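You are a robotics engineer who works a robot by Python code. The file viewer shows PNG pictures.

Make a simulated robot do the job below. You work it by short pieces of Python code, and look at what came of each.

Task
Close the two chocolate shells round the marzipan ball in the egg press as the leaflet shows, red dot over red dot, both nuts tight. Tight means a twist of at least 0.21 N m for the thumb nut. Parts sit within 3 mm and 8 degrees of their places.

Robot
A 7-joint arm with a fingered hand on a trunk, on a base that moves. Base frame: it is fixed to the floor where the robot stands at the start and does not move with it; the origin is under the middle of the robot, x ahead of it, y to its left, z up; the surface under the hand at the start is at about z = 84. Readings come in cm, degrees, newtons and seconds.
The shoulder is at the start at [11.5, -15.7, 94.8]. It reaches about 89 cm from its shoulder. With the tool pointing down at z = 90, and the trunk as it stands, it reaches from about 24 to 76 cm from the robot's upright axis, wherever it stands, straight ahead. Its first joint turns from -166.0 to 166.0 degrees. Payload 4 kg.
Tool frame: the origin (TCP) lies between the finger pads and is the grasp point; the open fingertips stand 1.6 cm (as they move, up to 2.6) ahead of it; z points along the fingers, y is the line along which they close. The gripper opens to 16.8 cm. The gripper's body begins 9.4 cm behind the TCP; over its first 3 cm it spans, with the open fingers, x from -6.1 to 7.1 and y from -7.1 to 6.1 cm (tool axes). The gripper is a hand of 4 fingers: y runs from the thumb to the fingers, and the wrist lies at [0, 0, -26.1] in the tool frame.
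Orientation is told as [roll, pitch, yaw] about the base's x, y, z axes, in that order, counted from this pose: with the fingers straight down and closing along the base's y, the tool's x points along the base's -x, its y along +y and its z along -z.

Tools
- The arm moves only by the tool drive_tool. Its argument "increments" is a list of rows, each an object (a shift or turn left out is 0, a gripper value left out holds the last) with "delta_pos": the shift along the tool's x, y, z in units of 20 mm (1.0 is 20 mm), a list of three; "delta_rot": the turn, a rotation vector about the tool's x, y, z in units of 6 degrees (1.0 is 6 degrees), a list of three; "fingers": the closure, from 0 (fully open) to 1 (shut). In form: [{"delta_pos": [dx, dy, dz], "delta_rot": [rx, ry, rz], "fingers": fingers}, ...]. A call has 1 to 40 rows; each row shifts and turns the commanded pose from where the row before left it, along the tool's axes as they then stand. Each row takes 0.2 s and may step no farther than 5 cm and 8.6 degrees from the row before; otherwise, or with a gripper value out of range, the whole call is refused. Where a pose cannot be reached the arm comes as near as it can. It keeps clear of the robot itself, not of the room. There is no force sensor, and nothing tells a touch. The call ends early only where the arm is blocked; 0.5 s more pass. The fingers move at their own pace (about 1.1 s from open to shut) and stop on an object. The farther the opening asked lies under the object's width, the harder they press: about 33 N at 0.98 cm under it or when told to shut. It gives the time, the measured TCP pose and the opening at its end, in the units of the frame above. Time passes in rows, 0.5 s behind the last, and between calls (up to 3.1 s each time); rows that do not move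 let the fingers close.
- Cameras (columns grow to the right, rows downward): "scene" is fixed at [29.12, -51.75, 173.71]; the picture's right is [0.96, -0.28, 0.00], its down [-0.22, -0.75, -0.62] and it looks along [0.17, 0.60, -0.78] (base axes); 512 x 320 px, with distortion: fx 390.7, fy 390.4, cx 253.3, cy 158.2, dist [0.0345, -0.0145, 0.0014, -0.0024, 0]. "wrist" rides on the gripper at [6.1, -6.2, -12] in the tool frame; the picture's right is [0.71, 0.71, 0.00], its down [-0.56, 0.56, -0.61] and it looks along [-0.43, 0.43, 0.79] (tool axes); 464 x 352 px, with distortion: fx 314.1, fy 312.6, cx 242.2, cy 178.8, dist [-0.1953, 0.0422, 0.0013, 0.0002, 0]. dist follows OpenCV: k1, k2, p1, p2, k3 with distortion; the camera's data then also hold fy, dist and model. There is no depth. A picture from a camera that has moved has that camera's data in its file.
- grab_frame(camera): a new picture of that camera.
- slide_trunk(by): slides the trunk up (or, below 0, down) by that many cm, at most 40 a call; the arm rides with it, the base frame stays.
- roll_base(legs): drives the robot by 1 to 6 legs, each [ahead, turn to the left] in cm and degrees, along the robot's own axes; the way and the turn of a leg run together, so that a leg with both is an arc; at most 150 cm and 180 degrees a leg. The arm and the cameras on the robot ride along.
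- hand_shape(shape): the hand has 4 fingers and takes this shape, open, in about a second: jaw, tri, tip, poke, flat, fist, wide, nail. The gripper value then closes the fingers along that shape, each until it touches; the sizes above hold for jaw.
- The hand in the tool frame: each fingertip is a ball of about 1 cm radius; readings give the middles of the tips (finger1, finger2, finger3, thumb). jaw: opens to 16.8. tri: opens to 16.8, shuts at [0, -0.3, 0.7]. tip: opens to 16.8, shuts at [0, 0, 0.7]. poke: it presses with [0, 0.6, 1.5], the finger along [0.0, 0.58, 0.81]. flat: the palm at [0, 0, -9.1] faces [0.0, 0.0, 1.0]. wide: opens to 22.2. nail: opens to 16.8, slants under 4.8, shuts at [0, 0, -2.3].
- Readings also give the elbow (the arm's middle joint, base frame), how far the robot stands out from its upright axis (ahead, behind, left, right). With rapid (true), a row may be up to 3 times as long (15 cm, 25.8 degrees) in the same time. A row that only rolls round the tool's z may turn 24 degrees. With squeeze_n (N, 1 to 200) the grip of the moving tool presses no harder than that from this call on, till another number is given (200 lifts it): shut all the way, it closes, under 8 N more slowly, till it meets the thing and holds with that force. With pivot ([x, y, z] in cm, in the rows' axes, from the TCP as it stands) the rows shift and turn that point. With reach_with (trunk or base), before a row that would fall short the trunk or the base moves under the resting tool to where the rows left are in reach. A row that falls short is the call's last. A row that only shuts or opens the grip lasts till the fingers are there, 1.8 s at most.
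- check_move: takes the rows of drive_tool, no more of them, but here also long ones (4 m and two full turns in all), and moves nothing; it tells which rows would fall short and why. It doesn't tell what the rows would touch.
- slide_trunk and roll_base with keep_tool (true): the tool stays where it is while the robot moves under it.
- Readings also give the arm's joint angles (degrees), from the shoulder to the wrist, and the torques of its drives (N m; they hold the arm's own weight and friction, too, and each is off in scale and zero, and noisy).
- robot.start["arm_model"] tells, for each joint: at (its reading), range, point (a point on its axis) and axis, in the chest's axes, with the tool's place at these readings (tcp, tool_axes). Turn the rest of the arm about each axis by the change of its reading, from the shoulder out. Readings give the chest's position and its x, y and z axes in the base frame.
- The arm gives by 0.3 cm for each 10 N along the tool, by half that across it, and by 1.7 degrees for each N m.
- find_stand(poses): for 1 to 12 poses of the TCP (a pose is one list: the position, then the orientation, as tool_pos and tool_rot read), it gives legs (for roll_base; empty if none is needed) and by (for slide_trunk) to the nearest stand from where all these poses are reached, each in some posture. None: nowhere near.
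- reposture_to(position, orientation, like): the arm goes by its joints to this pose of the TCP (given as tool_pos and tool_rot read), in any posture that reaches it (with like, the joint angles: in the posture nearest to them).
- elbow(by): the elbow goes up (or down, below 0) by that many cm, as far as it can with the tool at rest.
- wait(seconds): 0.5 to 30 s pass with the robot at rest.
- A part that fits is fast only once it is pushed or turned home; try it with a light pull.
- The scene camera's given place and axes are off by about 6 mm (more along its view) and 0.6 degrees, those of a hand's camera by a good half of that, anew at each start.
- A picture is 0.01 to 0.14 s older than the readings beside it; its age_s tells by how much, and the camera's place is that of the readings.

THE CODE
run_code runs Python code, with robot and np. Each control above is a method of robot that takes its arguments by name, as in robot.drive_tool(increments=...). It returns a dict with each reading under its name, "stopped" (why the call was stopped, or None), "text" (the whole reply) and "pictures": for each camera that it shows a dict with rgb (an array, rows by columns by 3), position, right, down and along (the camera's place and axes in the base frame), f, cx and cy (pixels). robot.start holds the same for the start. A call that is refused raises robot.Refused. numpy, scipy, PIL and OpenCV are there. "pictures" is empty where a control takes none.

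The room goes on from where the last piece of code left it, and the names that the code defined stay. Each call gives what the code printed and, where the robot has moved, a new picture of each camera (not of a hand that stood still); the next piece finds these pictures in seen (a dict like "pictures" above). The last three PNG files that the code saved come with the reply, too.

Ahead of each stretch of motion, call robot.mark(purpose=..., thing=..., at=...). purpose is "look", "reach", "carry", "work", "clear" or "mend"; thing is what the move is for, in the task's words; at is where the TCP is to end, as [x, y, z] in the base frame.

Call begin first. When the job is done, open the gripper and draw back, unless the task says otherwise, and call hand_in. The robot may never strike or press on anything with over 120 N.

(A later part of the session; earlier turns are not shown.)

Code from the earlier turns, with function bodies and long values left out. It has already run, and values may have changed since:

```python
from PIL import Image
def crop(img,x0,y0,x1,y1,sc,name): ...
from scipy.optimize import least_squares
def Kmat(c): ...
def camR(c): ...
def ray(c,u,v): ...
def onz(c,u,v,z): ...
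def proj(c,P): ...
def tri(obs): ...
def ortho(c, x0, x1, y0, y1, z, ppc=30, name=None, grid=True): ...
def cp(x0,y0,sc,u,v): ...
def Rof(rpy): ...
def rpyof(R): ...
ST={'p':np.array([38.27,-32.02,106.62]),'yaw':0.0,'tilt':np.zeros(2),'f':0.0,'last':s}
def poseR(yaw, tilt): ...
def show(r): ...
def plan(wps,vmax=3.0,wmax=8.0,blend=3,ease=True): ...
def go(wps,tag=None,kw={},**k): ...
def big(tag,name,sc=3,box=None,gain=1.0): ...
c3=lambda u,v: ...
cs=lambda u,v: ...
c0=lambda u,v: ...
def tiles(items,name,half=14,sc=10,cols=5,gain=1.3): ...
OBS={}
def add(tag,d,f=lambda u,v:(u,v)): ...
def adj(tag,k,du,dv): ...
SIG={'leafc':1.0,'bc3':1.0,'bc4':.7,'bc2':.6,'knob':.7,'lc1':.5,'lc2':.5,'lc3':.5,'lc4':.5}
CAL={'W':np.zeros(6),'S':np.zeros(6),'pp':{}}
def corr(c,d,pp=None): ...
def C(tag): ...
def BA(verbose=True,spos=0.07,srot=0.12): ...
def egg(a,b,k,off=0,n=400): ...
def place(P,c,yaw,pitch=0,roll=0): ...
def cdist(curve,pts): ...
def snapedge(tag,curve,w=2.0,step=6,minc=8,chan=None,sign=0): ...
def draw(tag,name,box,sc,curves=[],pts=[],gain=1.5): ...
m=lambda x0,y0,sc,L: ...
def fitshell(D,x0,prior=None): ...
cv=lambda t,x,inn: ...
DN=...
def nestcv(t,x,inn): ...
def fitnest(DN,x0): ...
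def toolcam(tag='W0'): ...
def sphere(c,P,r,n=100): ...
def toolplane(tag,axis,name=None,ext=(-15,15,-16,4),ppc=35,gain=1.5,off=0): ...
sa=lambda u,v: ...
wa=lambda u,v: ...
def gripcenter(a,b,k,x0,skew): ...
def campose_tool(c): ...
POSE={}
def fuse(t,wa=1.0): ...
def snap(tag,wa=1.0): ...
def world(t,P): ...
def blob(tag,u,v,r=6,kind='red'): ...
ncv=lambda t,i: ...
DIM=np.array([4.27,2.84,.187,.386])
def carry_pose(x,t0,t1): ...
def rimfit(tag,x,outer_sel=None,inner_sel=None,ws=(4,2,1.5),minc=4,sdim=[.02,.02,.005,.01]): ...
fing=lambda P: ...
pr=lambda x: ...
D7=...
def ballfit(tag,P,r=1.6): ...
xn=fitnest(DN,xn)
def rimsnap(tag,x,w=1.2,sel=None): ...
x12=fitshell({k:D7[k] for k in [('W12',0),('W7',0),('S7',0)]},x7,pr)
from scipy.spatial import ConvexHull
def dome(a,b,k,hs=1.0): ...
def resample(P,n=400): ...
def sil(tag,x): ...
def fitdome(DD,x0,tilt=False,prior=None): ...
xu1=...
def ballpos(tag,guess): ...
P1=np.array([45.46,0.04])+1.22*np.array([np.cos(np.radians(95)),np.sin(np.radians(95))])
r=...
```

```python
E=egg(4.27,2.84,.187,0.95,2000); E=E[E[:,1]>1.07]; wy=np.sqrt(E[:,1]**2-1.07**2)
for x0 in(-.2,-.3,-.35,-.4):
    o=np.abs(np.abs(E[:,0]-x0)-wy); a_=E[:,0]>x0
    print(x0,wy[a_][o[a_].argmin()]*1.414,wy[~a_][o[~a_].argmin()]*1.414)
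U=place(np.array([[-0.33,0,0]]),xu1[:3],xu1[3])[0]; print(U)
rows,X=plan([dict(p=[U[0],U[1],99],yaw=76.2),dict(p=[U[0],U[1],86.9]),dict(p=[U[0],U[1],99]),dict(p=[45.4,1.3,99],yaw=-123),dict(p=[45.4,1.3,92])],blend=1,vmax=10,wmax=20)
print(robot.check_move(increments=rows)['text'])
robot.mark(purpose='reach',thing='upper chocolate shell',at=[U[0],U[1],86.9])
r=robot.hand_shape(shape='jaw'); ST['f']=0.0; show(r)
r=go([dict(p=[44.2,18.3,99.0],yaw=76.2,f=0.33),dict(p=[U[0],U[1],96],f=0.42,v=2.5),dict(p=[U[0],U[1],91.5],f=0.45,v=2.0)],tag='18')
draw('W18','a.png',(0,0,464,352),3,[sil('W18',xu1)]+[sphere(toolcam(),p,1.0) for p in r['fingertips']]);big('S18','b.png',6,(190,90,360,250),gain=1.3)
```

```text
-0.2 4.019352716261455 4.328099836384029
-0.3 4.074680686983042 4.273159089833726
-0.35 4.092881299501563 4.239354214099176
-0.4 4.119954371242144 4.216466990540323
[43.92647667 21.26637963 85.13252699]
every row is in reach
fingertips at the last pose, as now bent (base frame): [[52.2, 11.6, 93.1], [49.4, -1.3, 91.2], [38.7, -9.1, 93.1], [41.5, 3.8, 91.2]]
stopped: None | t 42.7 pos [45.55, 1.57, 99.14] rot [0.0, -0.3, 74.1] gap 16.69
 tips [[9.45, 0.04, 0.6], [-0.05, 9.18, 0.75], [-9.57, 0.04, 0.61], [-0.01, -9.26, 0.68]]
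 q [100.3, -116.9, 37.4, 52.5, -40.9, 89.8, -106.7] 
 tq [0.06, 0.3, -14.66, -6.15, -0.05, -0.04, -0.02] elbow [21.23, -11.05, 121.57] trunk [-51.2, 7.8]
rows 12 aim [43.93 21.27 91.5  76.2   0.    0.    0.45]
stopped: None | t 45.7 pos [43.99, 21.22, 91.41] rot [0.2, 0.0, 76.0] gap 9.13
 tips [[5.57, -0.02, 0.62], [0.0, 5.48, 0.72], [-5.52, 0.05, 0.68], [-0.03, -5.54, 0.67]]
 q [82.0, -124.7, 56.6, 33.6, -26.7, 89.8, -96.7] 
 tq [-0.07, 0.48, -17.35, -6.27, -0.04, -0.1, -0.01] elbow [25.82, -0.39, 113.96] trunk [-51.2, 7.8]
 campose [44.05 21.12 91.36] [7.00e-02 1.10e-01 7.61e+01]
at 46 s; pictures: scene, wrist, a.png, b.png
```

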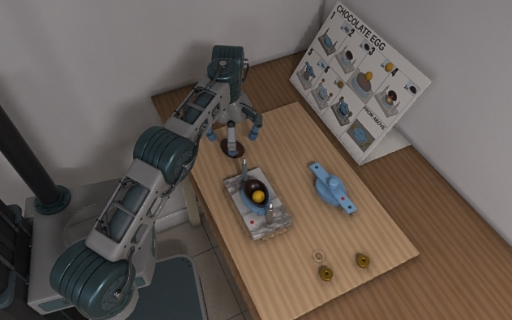

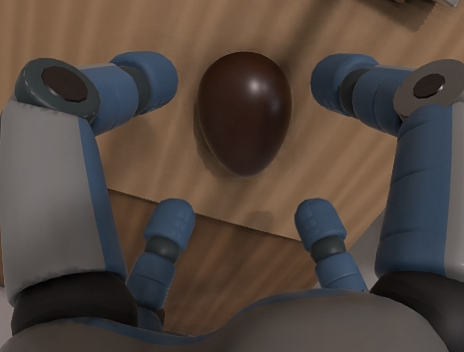

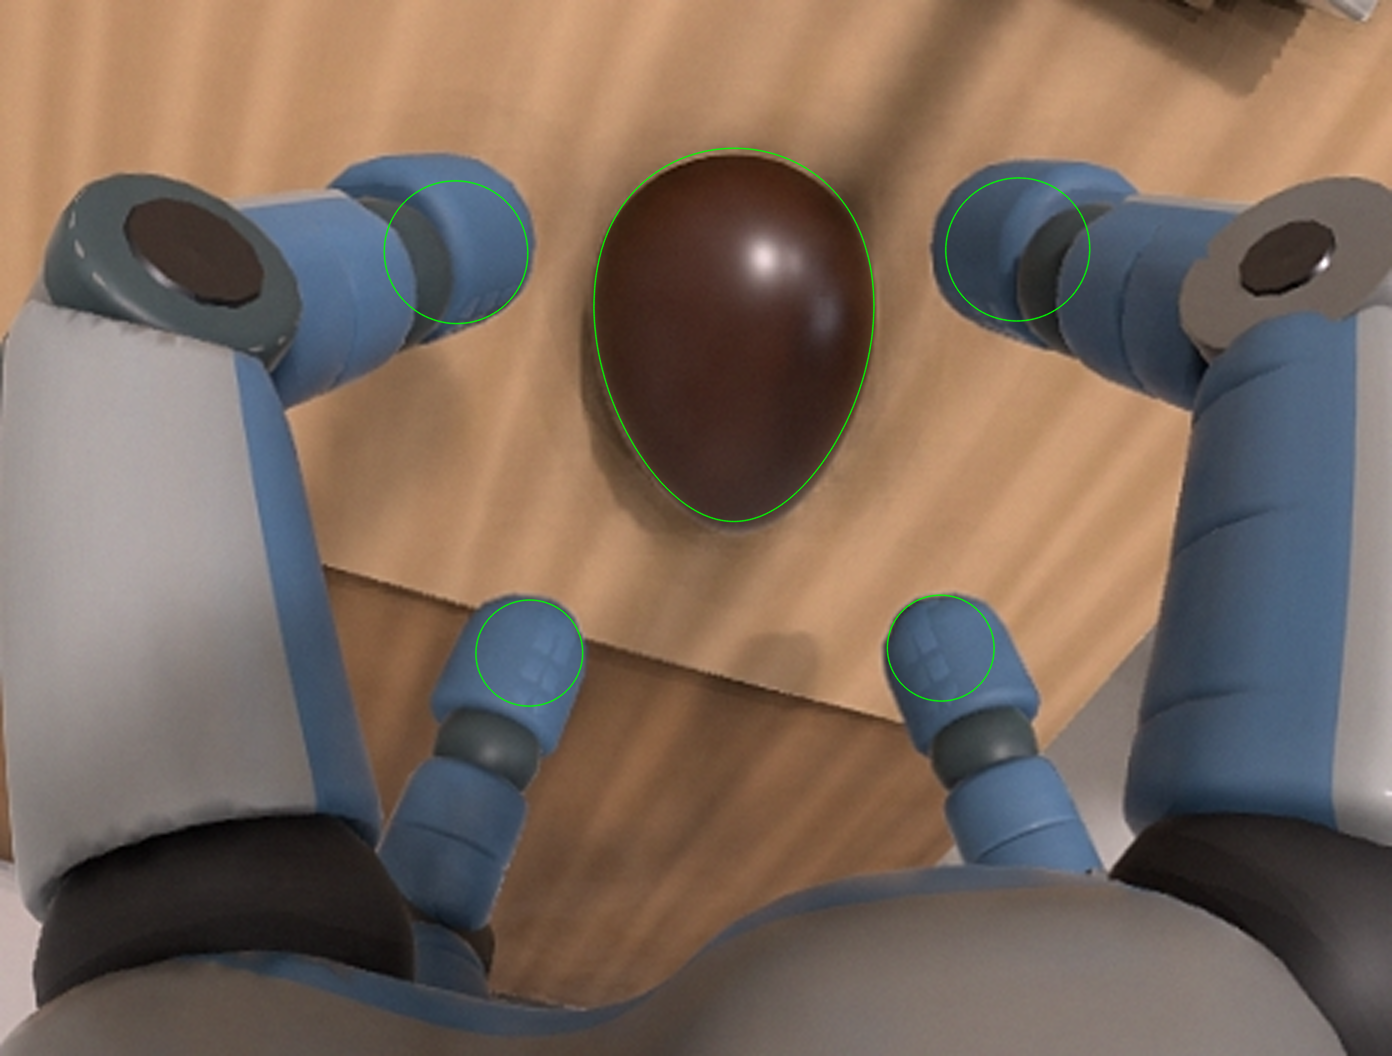

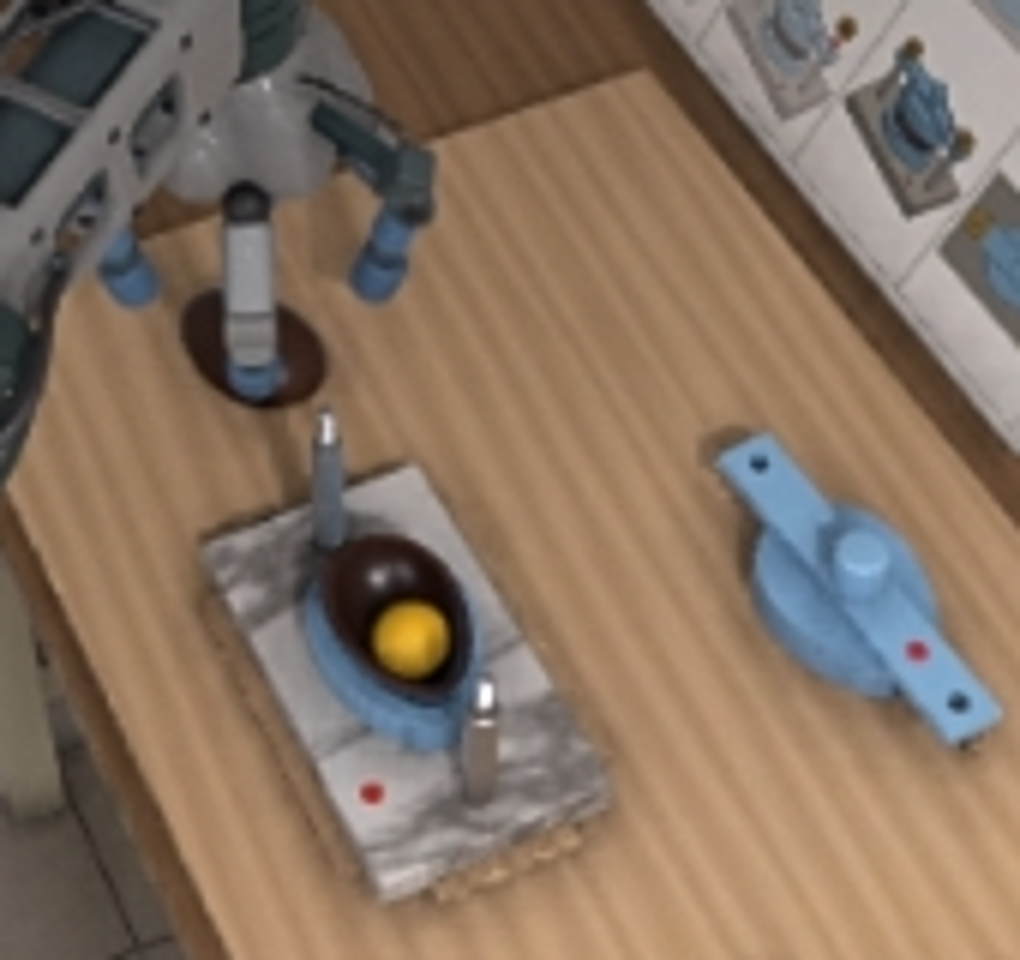

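```python
DU={t:snapedge(t,sil(t,xu1),1.5,minc=25) for t in ('W12','S2')}
DU['W18']=snapedge('W18',sil('W18',xu1)+[0,2],2.5,minc=25,step=4)
xu=fitdome(DU,xu1); print('W18 only'); xu_=fitdome({'W18':DU['W18']},xu)
U=place(np.array([[-0.47,0,0]]),xu[:3],xu[3])[0]; print(U)
r=go([dict(p=[U[0],U[1],88.2],yaw=xu[3]-45,f=0.5,v=1.5),dict(p=[U[0],U[1],86.92],f=0.52,v=0.7)],blend=2)
r=go([dict(f=1.0)],blend=1,kw=dict(squeeze_n=5),tag='19')
draw('W19','a.png',(0,0,464,352),3,[sil('W19',xu)]+[sphere(toolcam(),p,1.0) for p in r['fingertips']]);
```

```text
[ 43.67  21.6   85.16 124.06] rms 0.5179210829817186
W18 only
[ 43.76  21.57  85.52 121.6 ] rms 0.20345742419476204
[43.93038201 21.20967079 85.16132565]
rows 6 aim [43.93 21.21 86.92 79.06  0.    0.    0.52]
stopped: None | t 47.3 pos [44.0, 21.08, 87.01] rot [0.0, 0.0, 79.0] gap 8.06
 tips [[5.08, 0.04, 0.65], [0.04, 5.06, 0.66], [-4.93, -0.03, 0.74], [0.02, -5.02, 0.66]]
 q [88.5, -129.4, 67.1, 23.1, -31.3, 89.9, -96.7] 
 tq [0.3, 0.02, -16.48, -5.85, -0.11, -0.16, 0.0] elbow [25.85, 0.29, 109.41] trunk [-51.2, 7.8]
rows 1 aim [43.93 21.21 86.92 79.06  0.    0.    1.  ]
stopped: None | t 48.1 pos [44.02, 21.12, 87.02] rot [-0.1, -0.1, 79.0] gap 6.54
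 tips [[4.28, 0.0, 0.66], [0.01, 4.24, 0.64], [-4.24, 0.02, 0.69], [0.05, -4.19, 0.71]]
 q [88.5, -129.5, 67.1, 22.9, -31.3, 89.9, -96.7] 
 tq [-0.08, 0.47, -16.41, -5.23, -0.04, 0.11, 0.02] elbow [25.85, 0.29, 109.41] trunk [-51.2, 7.8]
 campose [43.92 21.18 87.  ] [ 2.000e-02 -6.000e-02  7.899e+01]
at 48 s; pictures: scene, wrist, a.png
```

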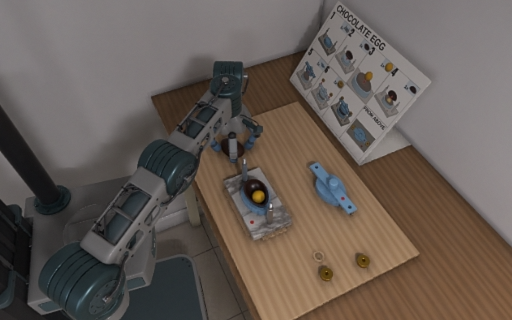

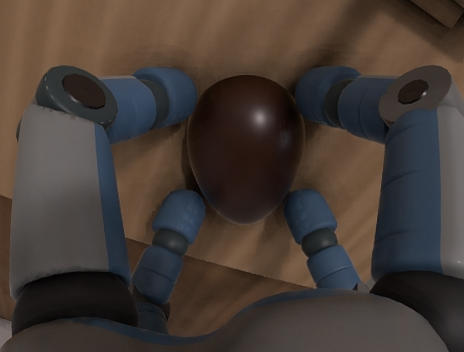

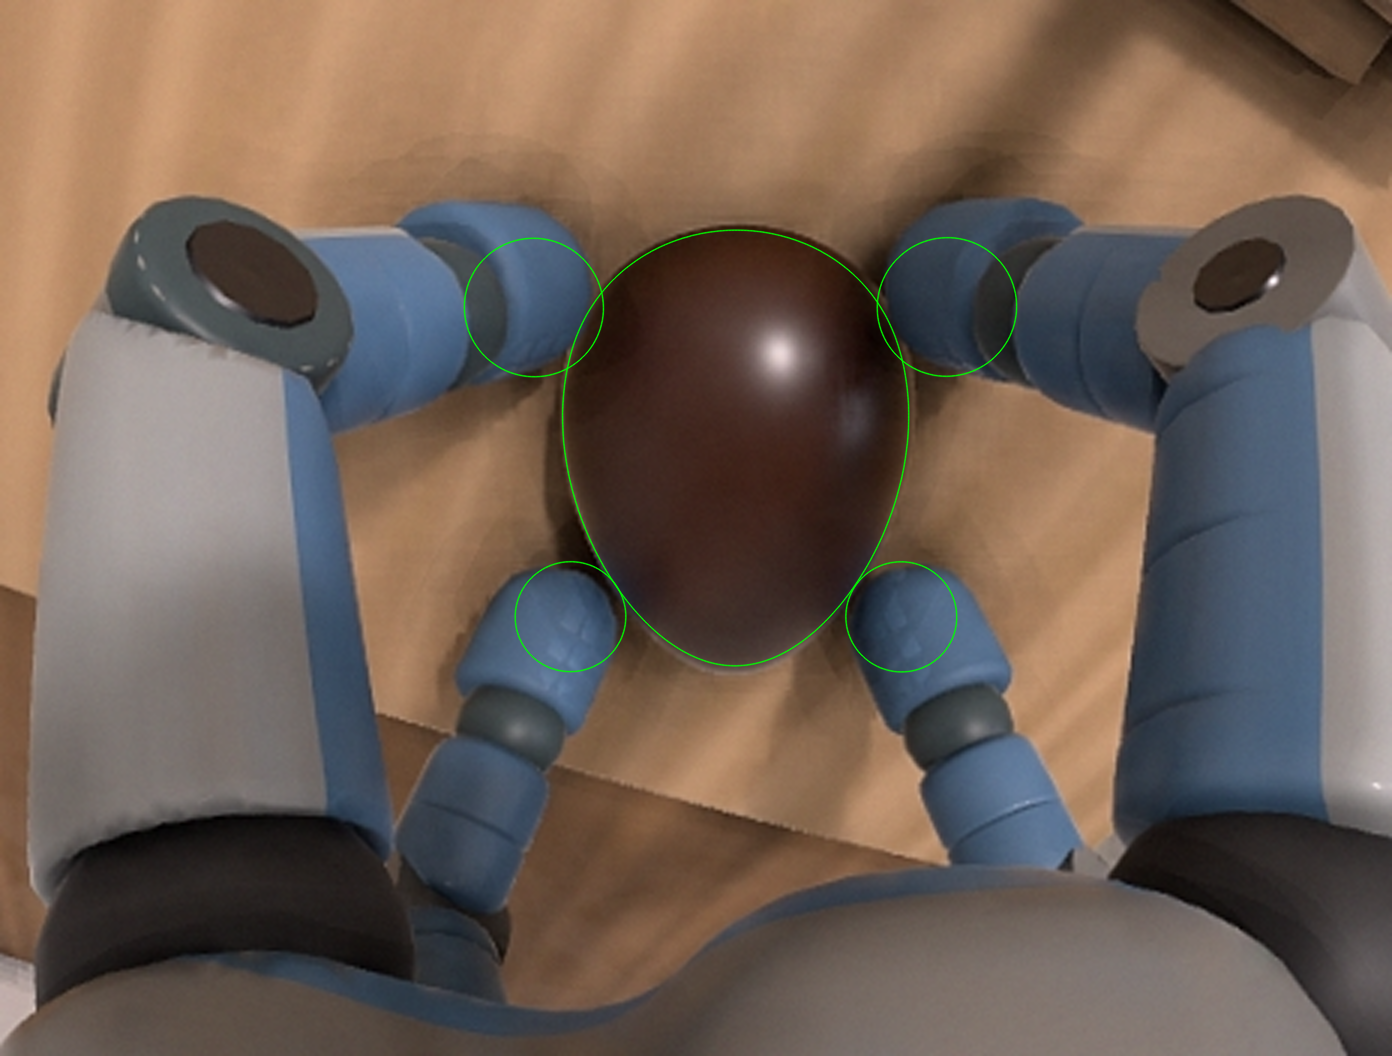

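```python
r=robot.wait(seconds=0.5); ST['last']=r; show(r); snap('20')
a=draw('W19',None,(150,55,345,250),4,gain=2.2);b=draw('W20',None,(150,55,345,250),4,gain=2.2)
Image.fromarray(np.hstack([a,b])).save('a.png')
```

```text
stopped: None | t 48.6 pos [44.01, 21.11, 87.03] rot [-0.1, 0.0, 79.0] gap 6.02
 tips [[3.93, -0.05, 0.74], [-0.02, 3.91, 0.71], [-3.99, 0.01, 0.68], [-0.03, -3.83, 0.73]]
 q [88.4, -129.4, 67.0, 23.0, -31.3, 89.9, -96.7] 
 tq [-0.48, 0.7, -16.55, -5.41, -0.02, -0.01, -0.06] elbow [25.85, 0.29, 109.41] trunk [-51.2, 7.8]
 campose [43.91 21.17 87.01] [ 6.000e-02 -0.000e+00  7.899e+01]
at 49 s; pictures: scene, wrist, a.png
```

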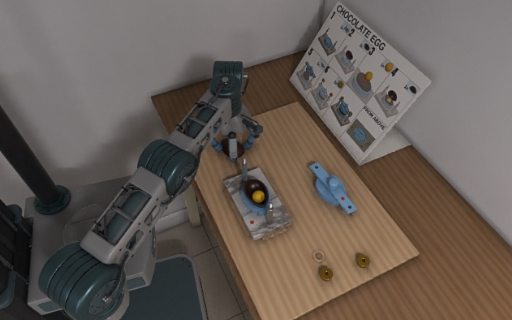

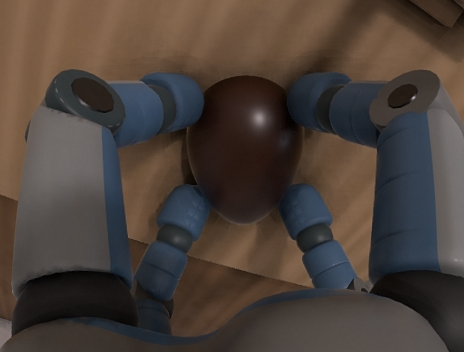

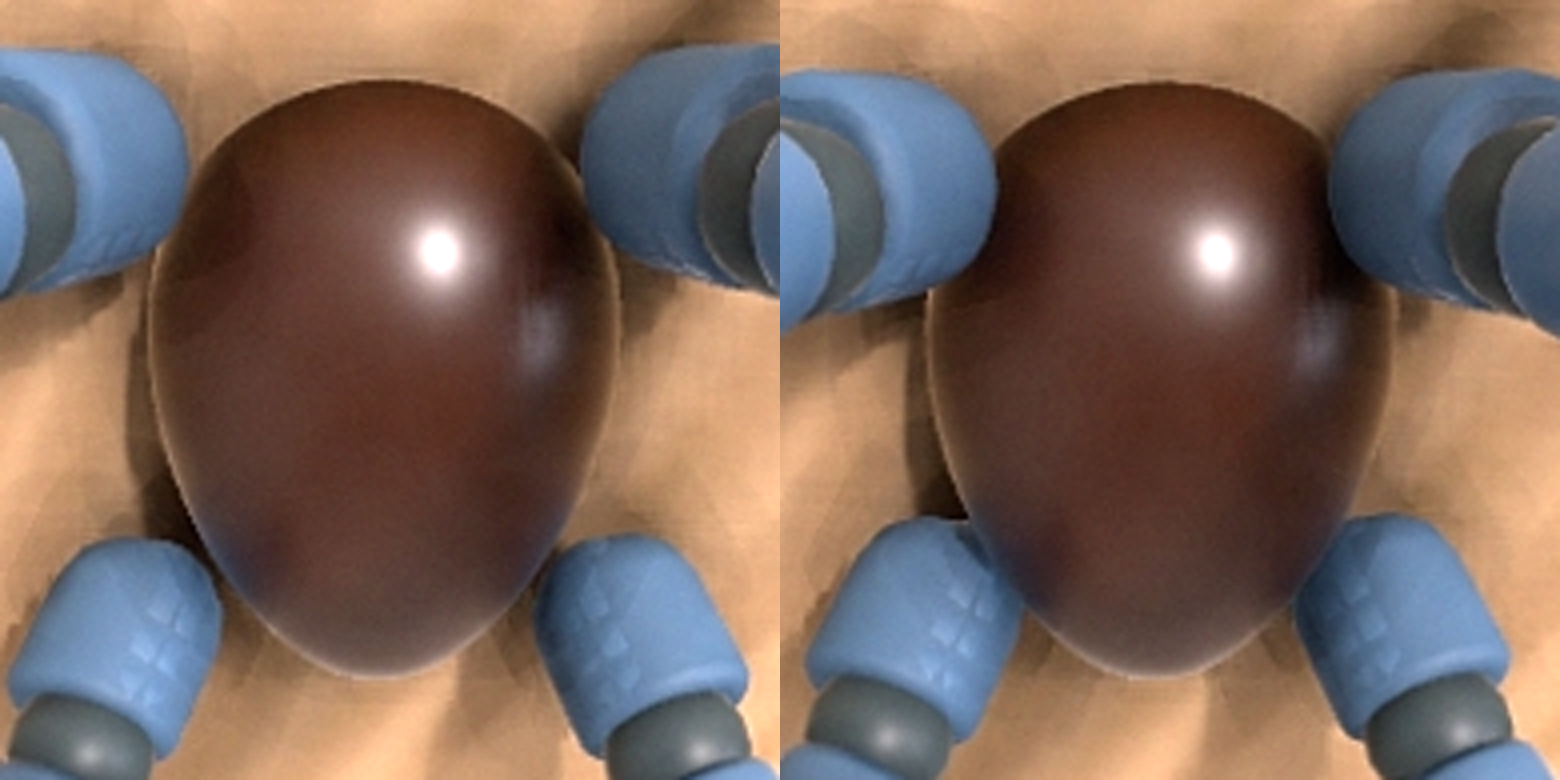

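```python
x20=fitdome({'W19':snapedge('W19',sil('W19',xu),2.5,minc=25,step=4)},xu)
yawP=ST['yaw']+(-78.5-x20[3]); print(yawP)
TP=place(np.array([[-0.45,0,0]]),x12[:3],x12[3])[0]; print(TP)
robot.mark(purpose='carry',thing='upper chocolate shell',at=[TP[0],TP[1],92.4])
r=go([dict(p=[U[0],U[1],88],v=0.6),dict(p=[U[0],U[1],91],v=1.6),dict(p=[44.1,18.5,99.6],yaw=35),dict(p=[45.2,3.2,99.6],yaw=-100),dict(p=[TP[0],TP[1],97.8],yaw=yawP)],wmax=8.3,tag='21')
x21=carry_pose(np.r_[x20,DIM],'19','21')
draw('W21','a.png',(0,0,464,352),3,[sil('W21',x21),cv('W21',x12,0)]);big('S21','b.png',8,(200,130,320,250),gain=1.3)
```

```text
[ 43.76  21.43  85.48 123.3 ] rms 0.2665222672677591
-122.73551934129942
[45.38090492  1.45100765 90.57733673]
rows 30 aim [  45.38    1.45   97.8  -122.74    0.      0.      1.  ]
stopped: None | t 55.1 pos [45.43, 1.45, 97.51] rot [0.1, 0.1, -122.8] gap 5.81
 tips [[3.92, 0.01, 0.62], [-0.04, 3.89, 0.67], [-3.85, -0.04, 0.64], [-0.05, -3.86, 0.73]]
 q [88.1, -112.8, 24.2, 76.0, -0.4, 79.8, 57.8] 
 tq [0.44, 0.93, -13.09, -6.18, -0.1, -0.01, -0.01] elbow [19.14, -10.82, 125.27] trunk [-51.2, 7.8]
 campose [45.48  1.26 97.58] [-9.0000e-02  1.2000e-01 -1.2276e+02]
at 55 s; pictures: scene, wrist, a.png, b.png
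```

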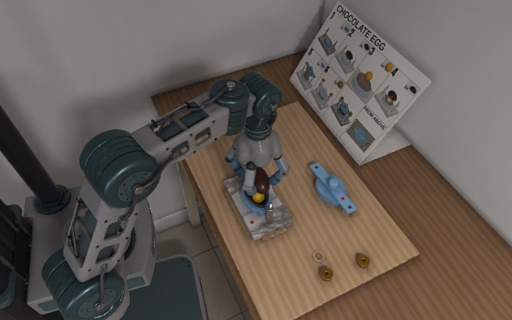

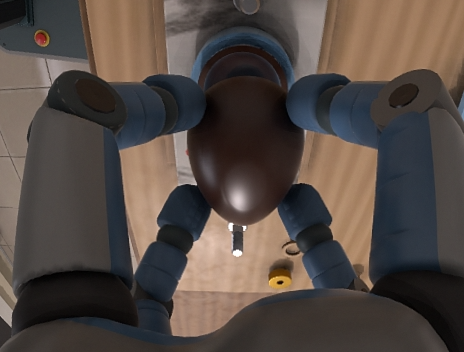

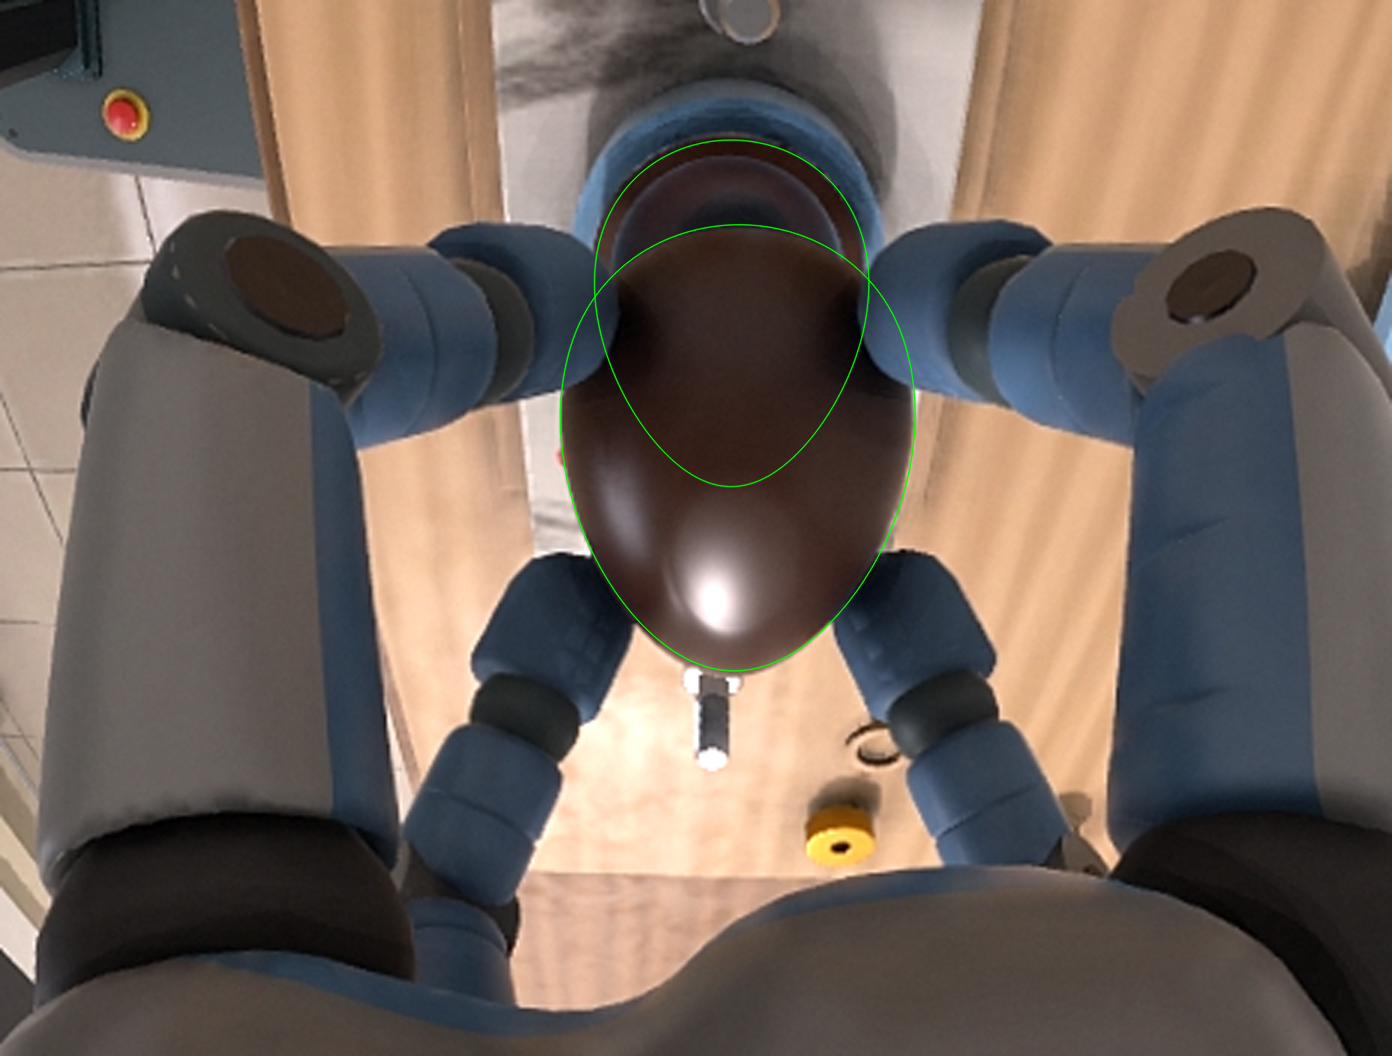

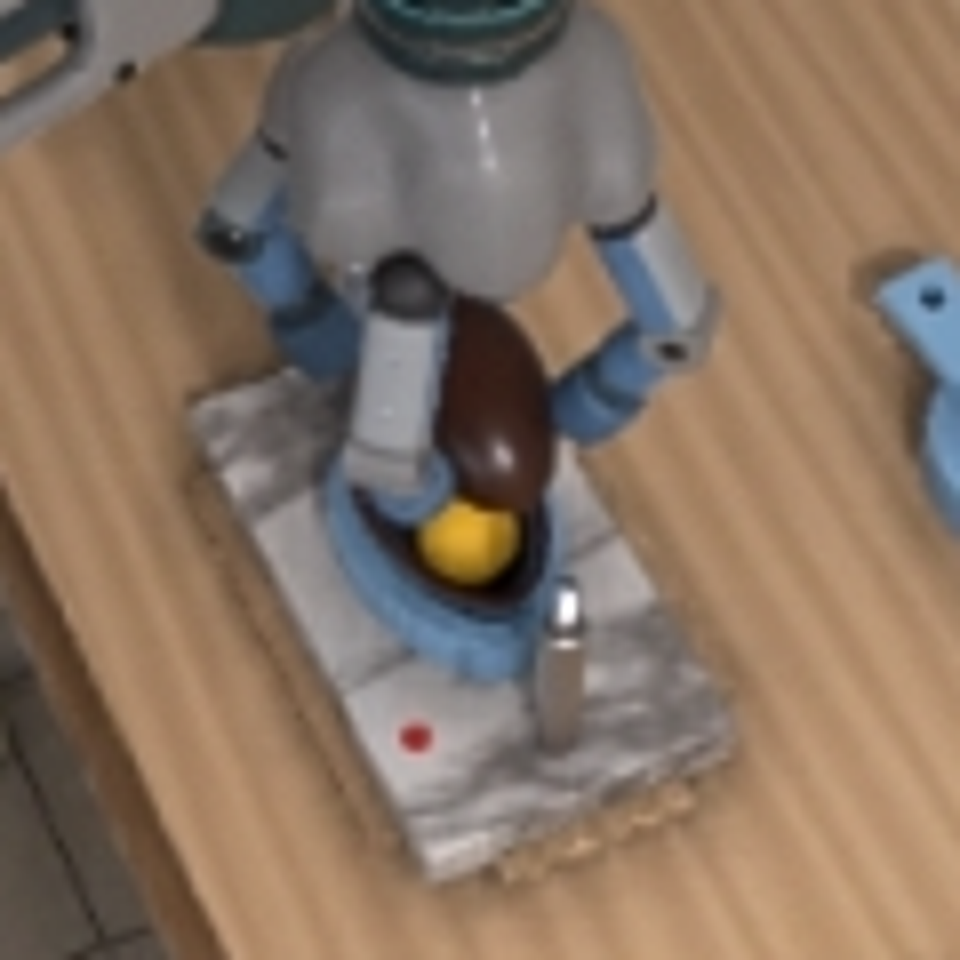

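```python
fuse('21',0.2);fuse('17',0.3);fuse('18',0.3);fuse('19',0.2);fuse('14',.3)
add('W21',dict(tipL=(749,13),tipR=(712,758),nutA=(840,848)),c3)
add('W12',dict(brd=(793,860)),c3); add('S2',dict(brd=(177.7,143.6))); add('W0',dict(brd2=(248.3,60.7)));add('S2',dict(brd3=(419.3,254.5)))
add('W17',dict(tipL=(212.6,219.5),bc2=(158.8,149.7),bc1=(269.7,179.5),brd=(256.5,287.5)))
add('W14',dict(tipR=(346.3,68.7),tipL=(171.8,293.5),bc1=(237.5,231)))
OBS[('W17','bdot')]=blob('W17',324,24,10)
tiles([(t,k,*OBS[(t,k)]) for (t,k) in OBS if t in('W21','W17','W14') or k.startswith('brd')],'a.png',half=14,sc=10)
```

```text
at 55 s; pictures: a.png
```

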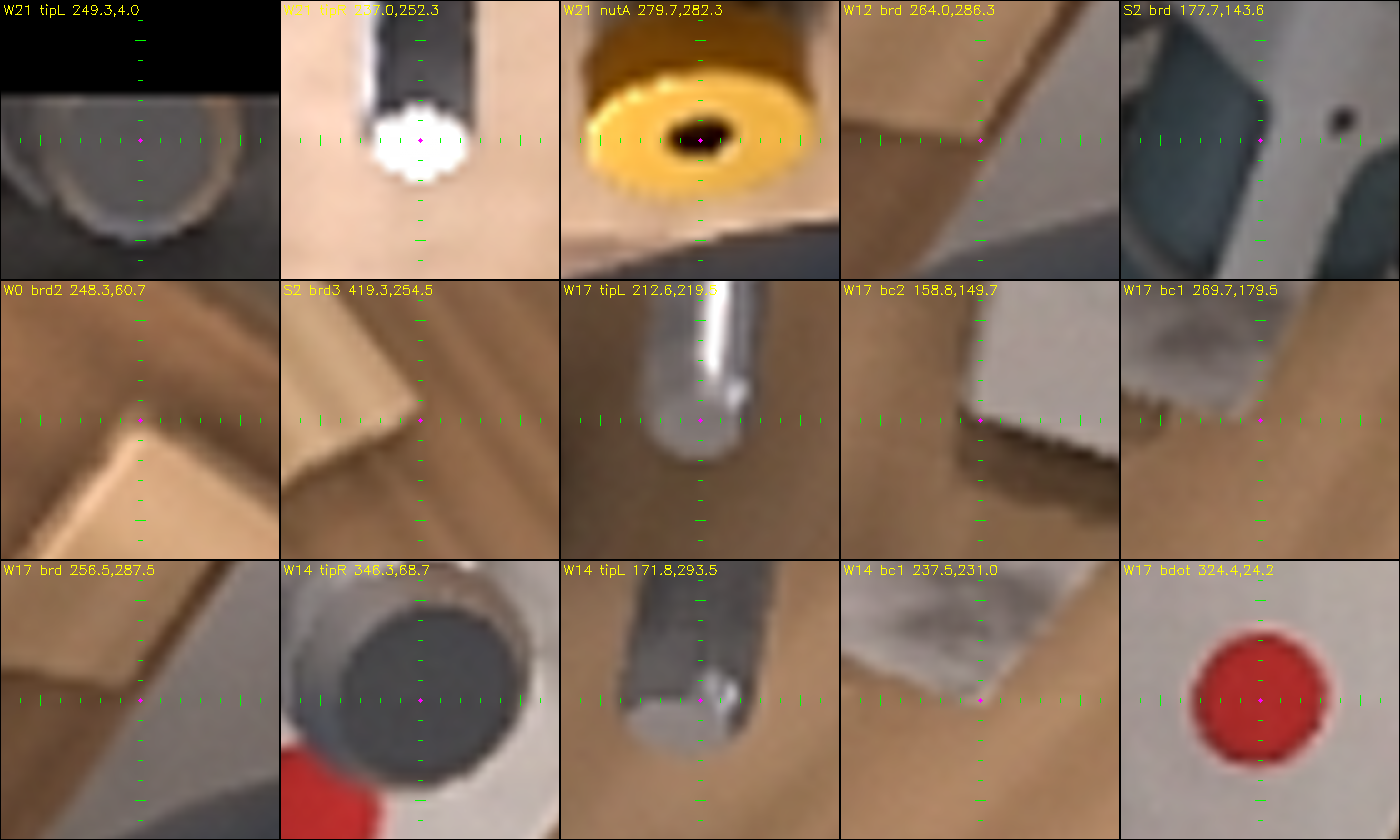

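```python
for k in [('S2','brd'),('S2','brd3'),('W0','brd2')]: OBS.pop(k)
adj('W21','tipL',0,-.2);adj('W21','tipR',0,.9);adj('W21','nutA',0,-.5);adj('W17','tipL',-.6,1);adj('W17','bc2',-1.8,-.3);adj('W17','bc1',-1.8,-.3);adj('W17','brd',-1.5,-1.3);adj('W14','tipR',1,-.3);adj('W14','tipL',-1.9,2.5);adj('W12','brd',-.3,0)
OBS[('S8','brd')]=(177.7,143.6); SIG['brd']=.7
PT=BA(verbose=False,spos=0.06,srot=0.08); print({k:np.round(PT[k],2) for k in('tipR','tipL','shL','bdot','lholeL','lholeR','knob','brd','nutA','nutB')})
xn=fitnest(DN,xn)
D7[('W17',0)]=rimsnap('W17',x12,1.5)
P=snapedge('W21',cv('W21',x12,0),2,step=3,minc=8); D7[('W21',0)]=P[P[:,1]<75]
P=snapedge('S18',cv('S18',x12,0),1.2,step=6,minc=25);D7[('S18',0)]=P[(P[:,1]<200)&((P-[256,193])@[0.7,-0.7]>0)]
xL=fitshell({k:D7[k] for k in [('W17',0),('W21',0),('S18',0),('W12',0),('W7',0)]},x12,pr)
def silh(tag,x):
    uv=proj(C(tag),place(dome(4.27*x[5],2.84*x[5],.187,x[4]),x[:3],x[3])); return resample(uv[ConvexHull(uv).vertices])
DU['W19']=snapedge('W19',sil('W19',x20),1.5,minc=25,step=4)
o=least_squares(lambda x:np.concatenate([cdist(silh(t,x),P)/.4 for t,P in DU.items()]),np.r_[xu[:4],1,1],loss='soft_l1');print(np.round(o.x,3),np.sqrt(np.mean(o.fun**2))*.4); xuu=o.x
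draw('W21','a.png',(170,20,320,240),5,[sil('W21',x21),cv('W21',xL,0)],[D7[('W21',0)]],gain=2);
draw('W19','b.png',(170,60,320,240),5,[silh('W19',xuu)],[DU['W19']],gain=2);
```

```text
cost 41.688359809757245 n 141
W [-0.16  0.14  0.18 -0.35 -0.19 -0.19] sd [0.04 0.16 0.21 0.08 0.08 0.1 ]
S [ 0.15  0.09 -1.29 -0.04 -0.07  0.04] sd [0.34 0.35 0.3  0.2  0.19 0.14]
big {('S2', 'bc3'): [0.6, 0.8], ('S2', 'bc4'): [0.1, 0.7], ('S8', 'brd'): [0.1, -0.9], ('W1', 'bc3'): [-0.4, 0.8], ('W12', 'shL'): [-0.4, 0.9], ('W8', 'bc3'): [0.5, 1.2]}
{'tipR': array([46.69, -6.4 , 96.24]), 'tipL': array([44.17,  8.2 , 96.25]), 'shL': array([44.17,  8.19, 93.89]), 'bdot': array([42.4 , -5.19, 87.16]), 'lholeL': array([64.32,  6.09, 88.05]), 'lholeR': array([67.73, -8.33, 88.05]), 'knob': array([66.08, -1.18, 90.04]), 'brd': array([28.76, 27.97, 85.35]), 'nutA': array([ 55.51, -22.64,  86.7 ]), 'nutB': array([ 65.26, -22.03,  86.7 ])}
[ 45.428   0.902  89.316 -80.507   3.98    2.681   0.185   0.862] 0.3264765213026606
[ 45.451   1.014  90.58  -77.867   1.404   0.898   4.276   2.886   0.197
   0.386] 
 sd [0.   0.   0.02 0.14 0.24 0.35 0.   0.   0.   0.01] rms 0.3576684020322366
[ 43.672  21.62   85.128 122.496   1.007   1.017] 0.5520953379139205
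at 55 s; pictures: a.png, b.png
```

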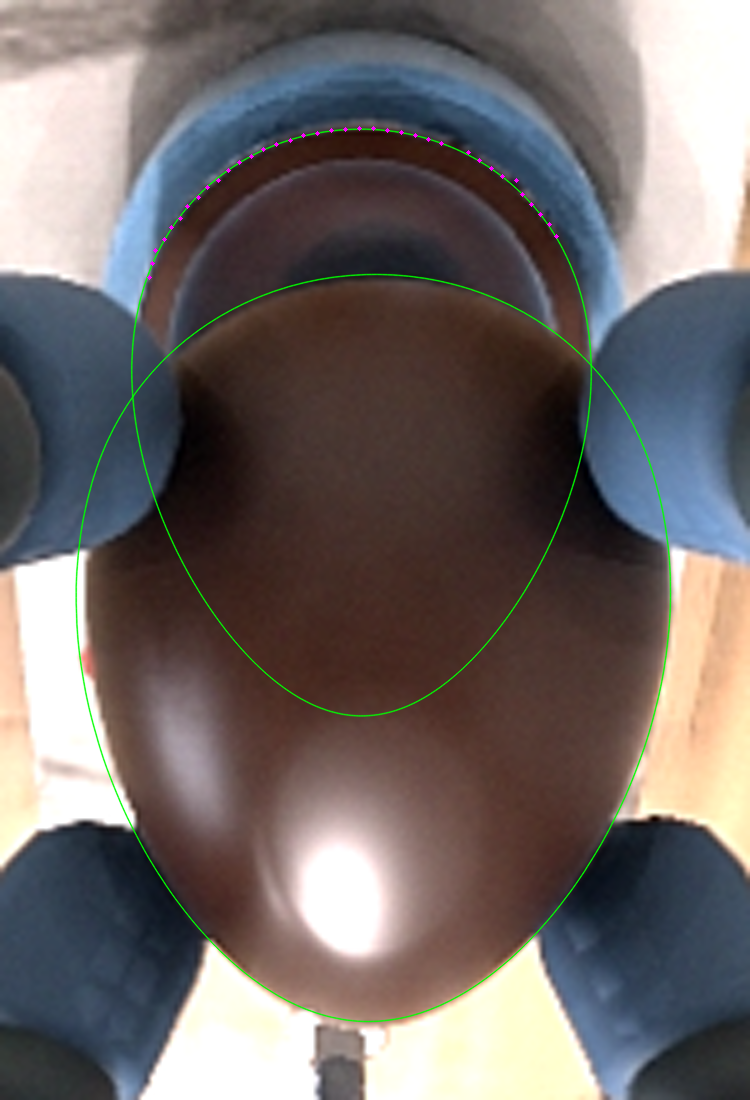

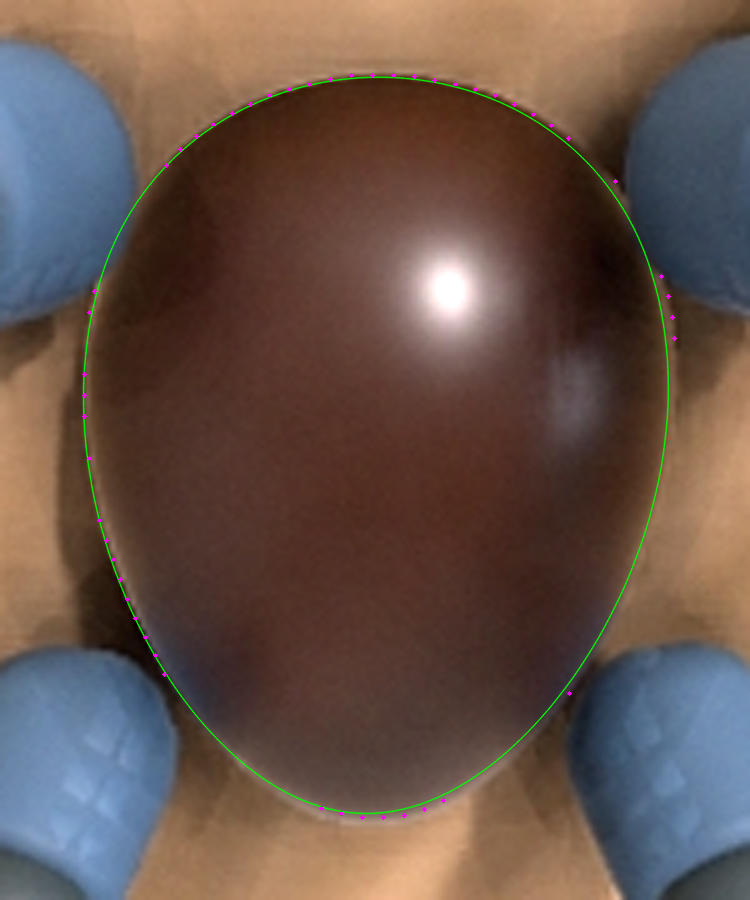

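```python
P=snapedge('W21',sil('W21',x21),2.5,minc=10,step=3); P=P[(P[:,1]<86)|((P[:,1]>135)&(P[:,1]<180))|(P[:,1]>212)]
zt=POSE['21'][0][2]
o=least_squares(lambda x:cdist(silh('W21',[x[0],x[1],zt-1.75,x[2],1,x[3]]),P)/.4,[x21[0],x21[1],-79,1.0],loss='soft_l1');print(np.round(o.x,3),np.sqrt(np.mean(o.fun**2))*.4,POSE['21'][0],CAL['pp']['W21'])
tcp=POSE['21'][0]+CAL['pp']['W21'][:3]
off=o.x[:2]-tcp[:2]; print(off)
TP=np.array([45.44,0.96])-off; yawP=ST['yaw']+(-79-o.x[2]); print(TP,yawP)
r=go([dict(p=[TP[0],TP[1],93.6],yaw=yawP,v=1.5),dict(p=[TP[0],TP[1],92.85],v=0.4)],tag='22')
x22=np.r_[POSE['22'][0][:2]+off,POSE['22'][0][2]-1.75,-79,0,0]
draw('W22','a.png',(150,20,340,240),5,[sil('W22',x22),cv('W22',xL,0),ncv('W22',0)],gain=2);big('S22','b.png',14,(225,160,295,225),gain=1.5)
```

```text
[ 45.593   0.849 -79.227   1.021] 0.708578752007377 [45.44618525  1.36594082 97.5670344 ] [ 0.03609653  0.00669826 -0.02381345 -0.01772189 -0.03427009  0.02478212]
[ 0.11104957 -0.52412543]
[45.32895043  1.48412543] -122.50867289258231
rows 7 aim [  45.33    1.48   92.85 -122.51    0.      0.      1.  ]
stopped: None | t 57.0 pos [45.38, 1.41, 92.85] rot [0.0, 0.0, -122.7] gap 5.83
 tips [[3.92, 0.01, 0.62], [0.03, 3.83, 0.67], [-3.85, -0.04, 0.64], [-0.05, -3.86, 0.73]]
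 q [90.1, -114.7, 26.8, 81.8, -0.2, 71.4, 57.5] 
 tq [-0.01, 0.38, -13.61, -6.56, -0.06, -0.01, -0.02] elbow [19.67, -10.49, 124.65] trunk [-51.2, 7.8]
 campose [45.37  1.36 92.78] [-1.0000e-01  8.0000e-02 -1.2276e+02]
at 57 s; pictures: scene, wrist, a.png, b.png
```

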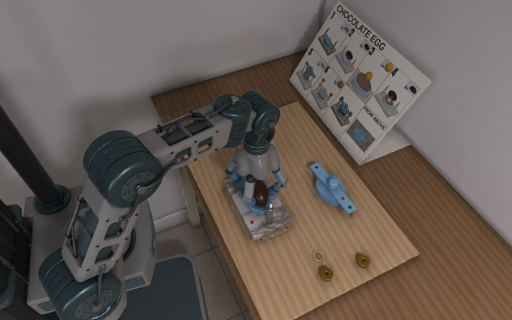

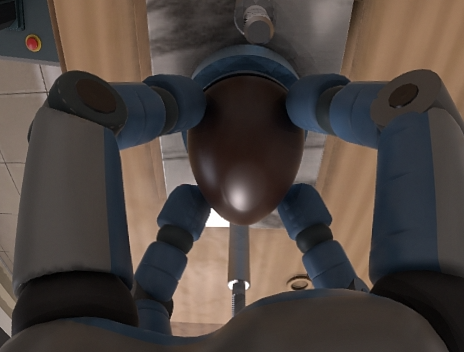

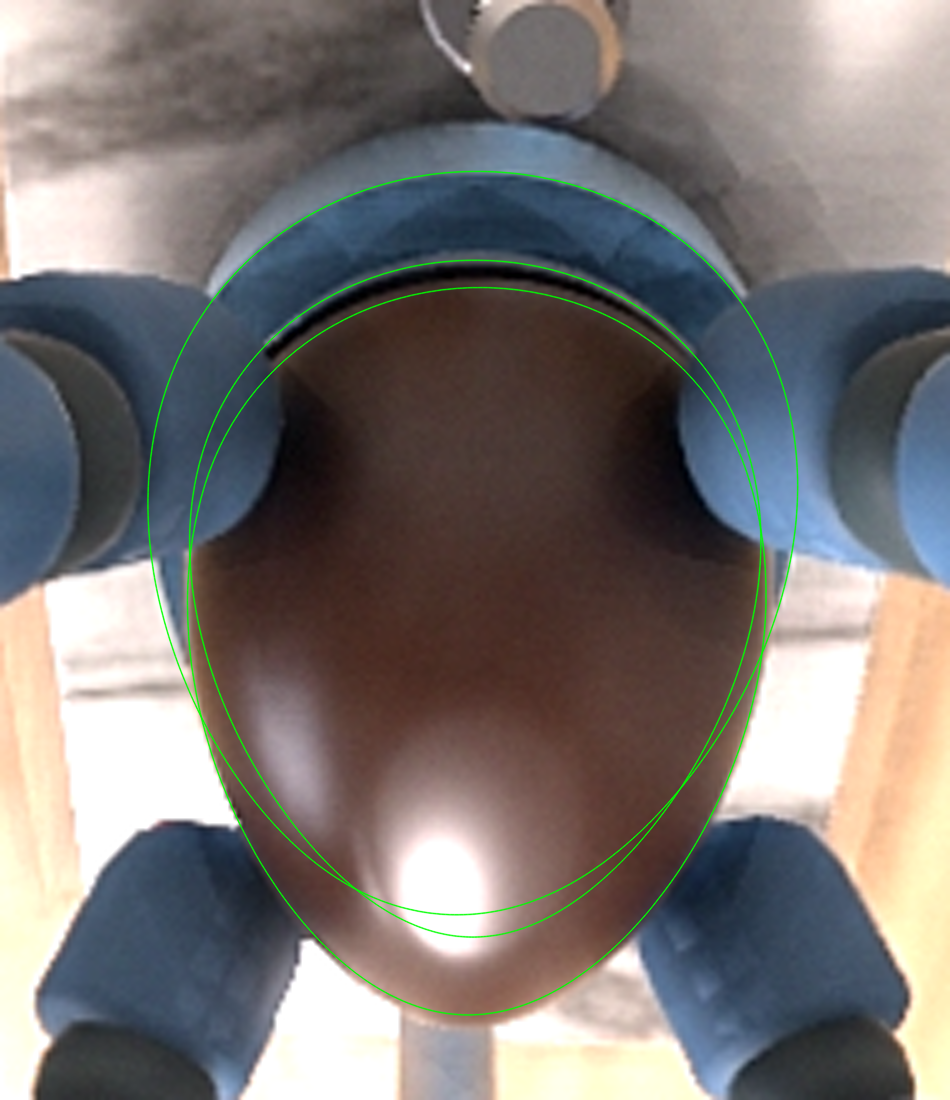

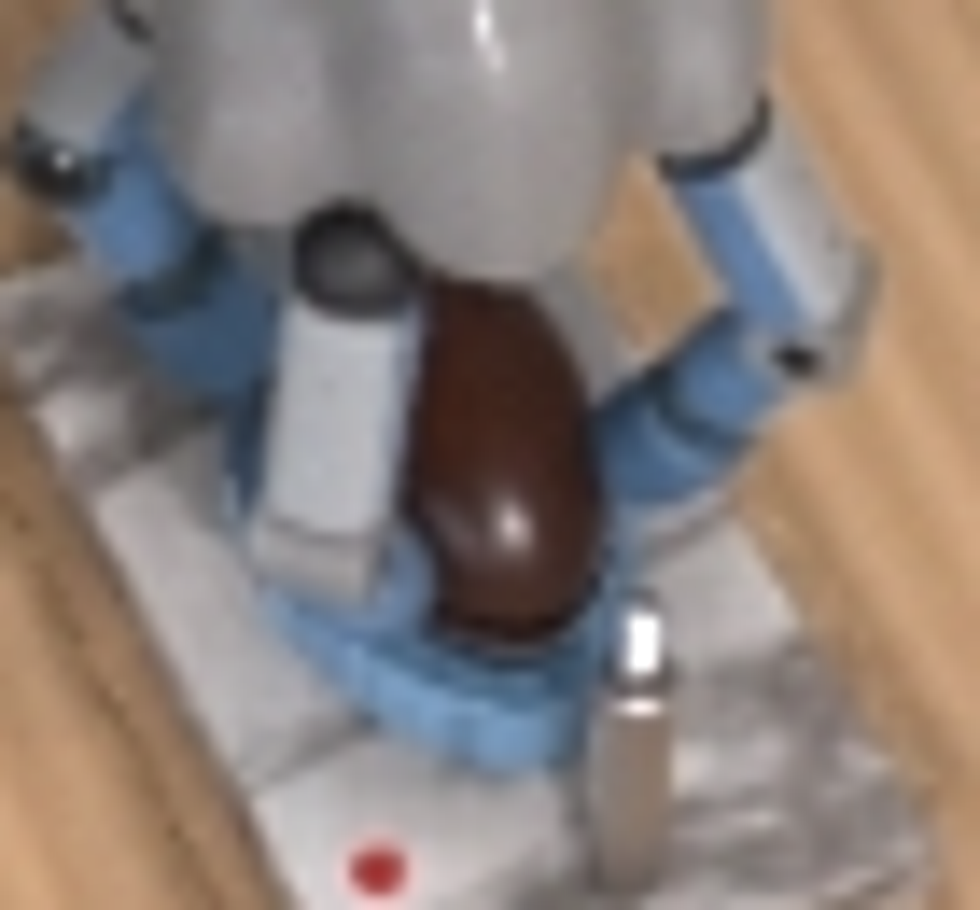

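```python
r=go([dict(p=[TP[0]-.02,TP[1]+.04,92.33],v=0.25)],blend=2,tag='23')
x23=np.r_[POSE['23'][0][:2]+off,POSE['23'][0][2]-1.75,-79,0,0]
draw('W23','a.png',(150,20,340,240),5,[],gain=2);big('S23','b.png',14,(225,160,295,225),gain=1.5)
```

```text
rows 4 aim [  45.31    1.52   92.33 -122.51    0.      0.      1.  ]
stopped: None | t 58.4 pos [45.34, 1.57, 92.39] rot [0.1, 0.1, -122.7] gap 5.92
 tips [[3.92, 0.01, 0.62], [0.01, 3.86, 0.59], [-3.95, -0.02, 0.77], [0.04, -3.76, 0.58]]
 q [90.1, -114.8, 27.1, 82.2, -0.2, 70.7, 57.6] 
 tq [-0.3, 0.37, -12.92, -6.24, 0.0, 0.0, -0.05] elbow [19.69, -10.3, 124.47] trunk [-51.2, 7.8]
 campose [45.43  1.59 92.37] [-1.0000e-02  7.0000e-02 -1.2271e+02]
at 59 s; pictures: scene, wrist, a.png, b.png
```

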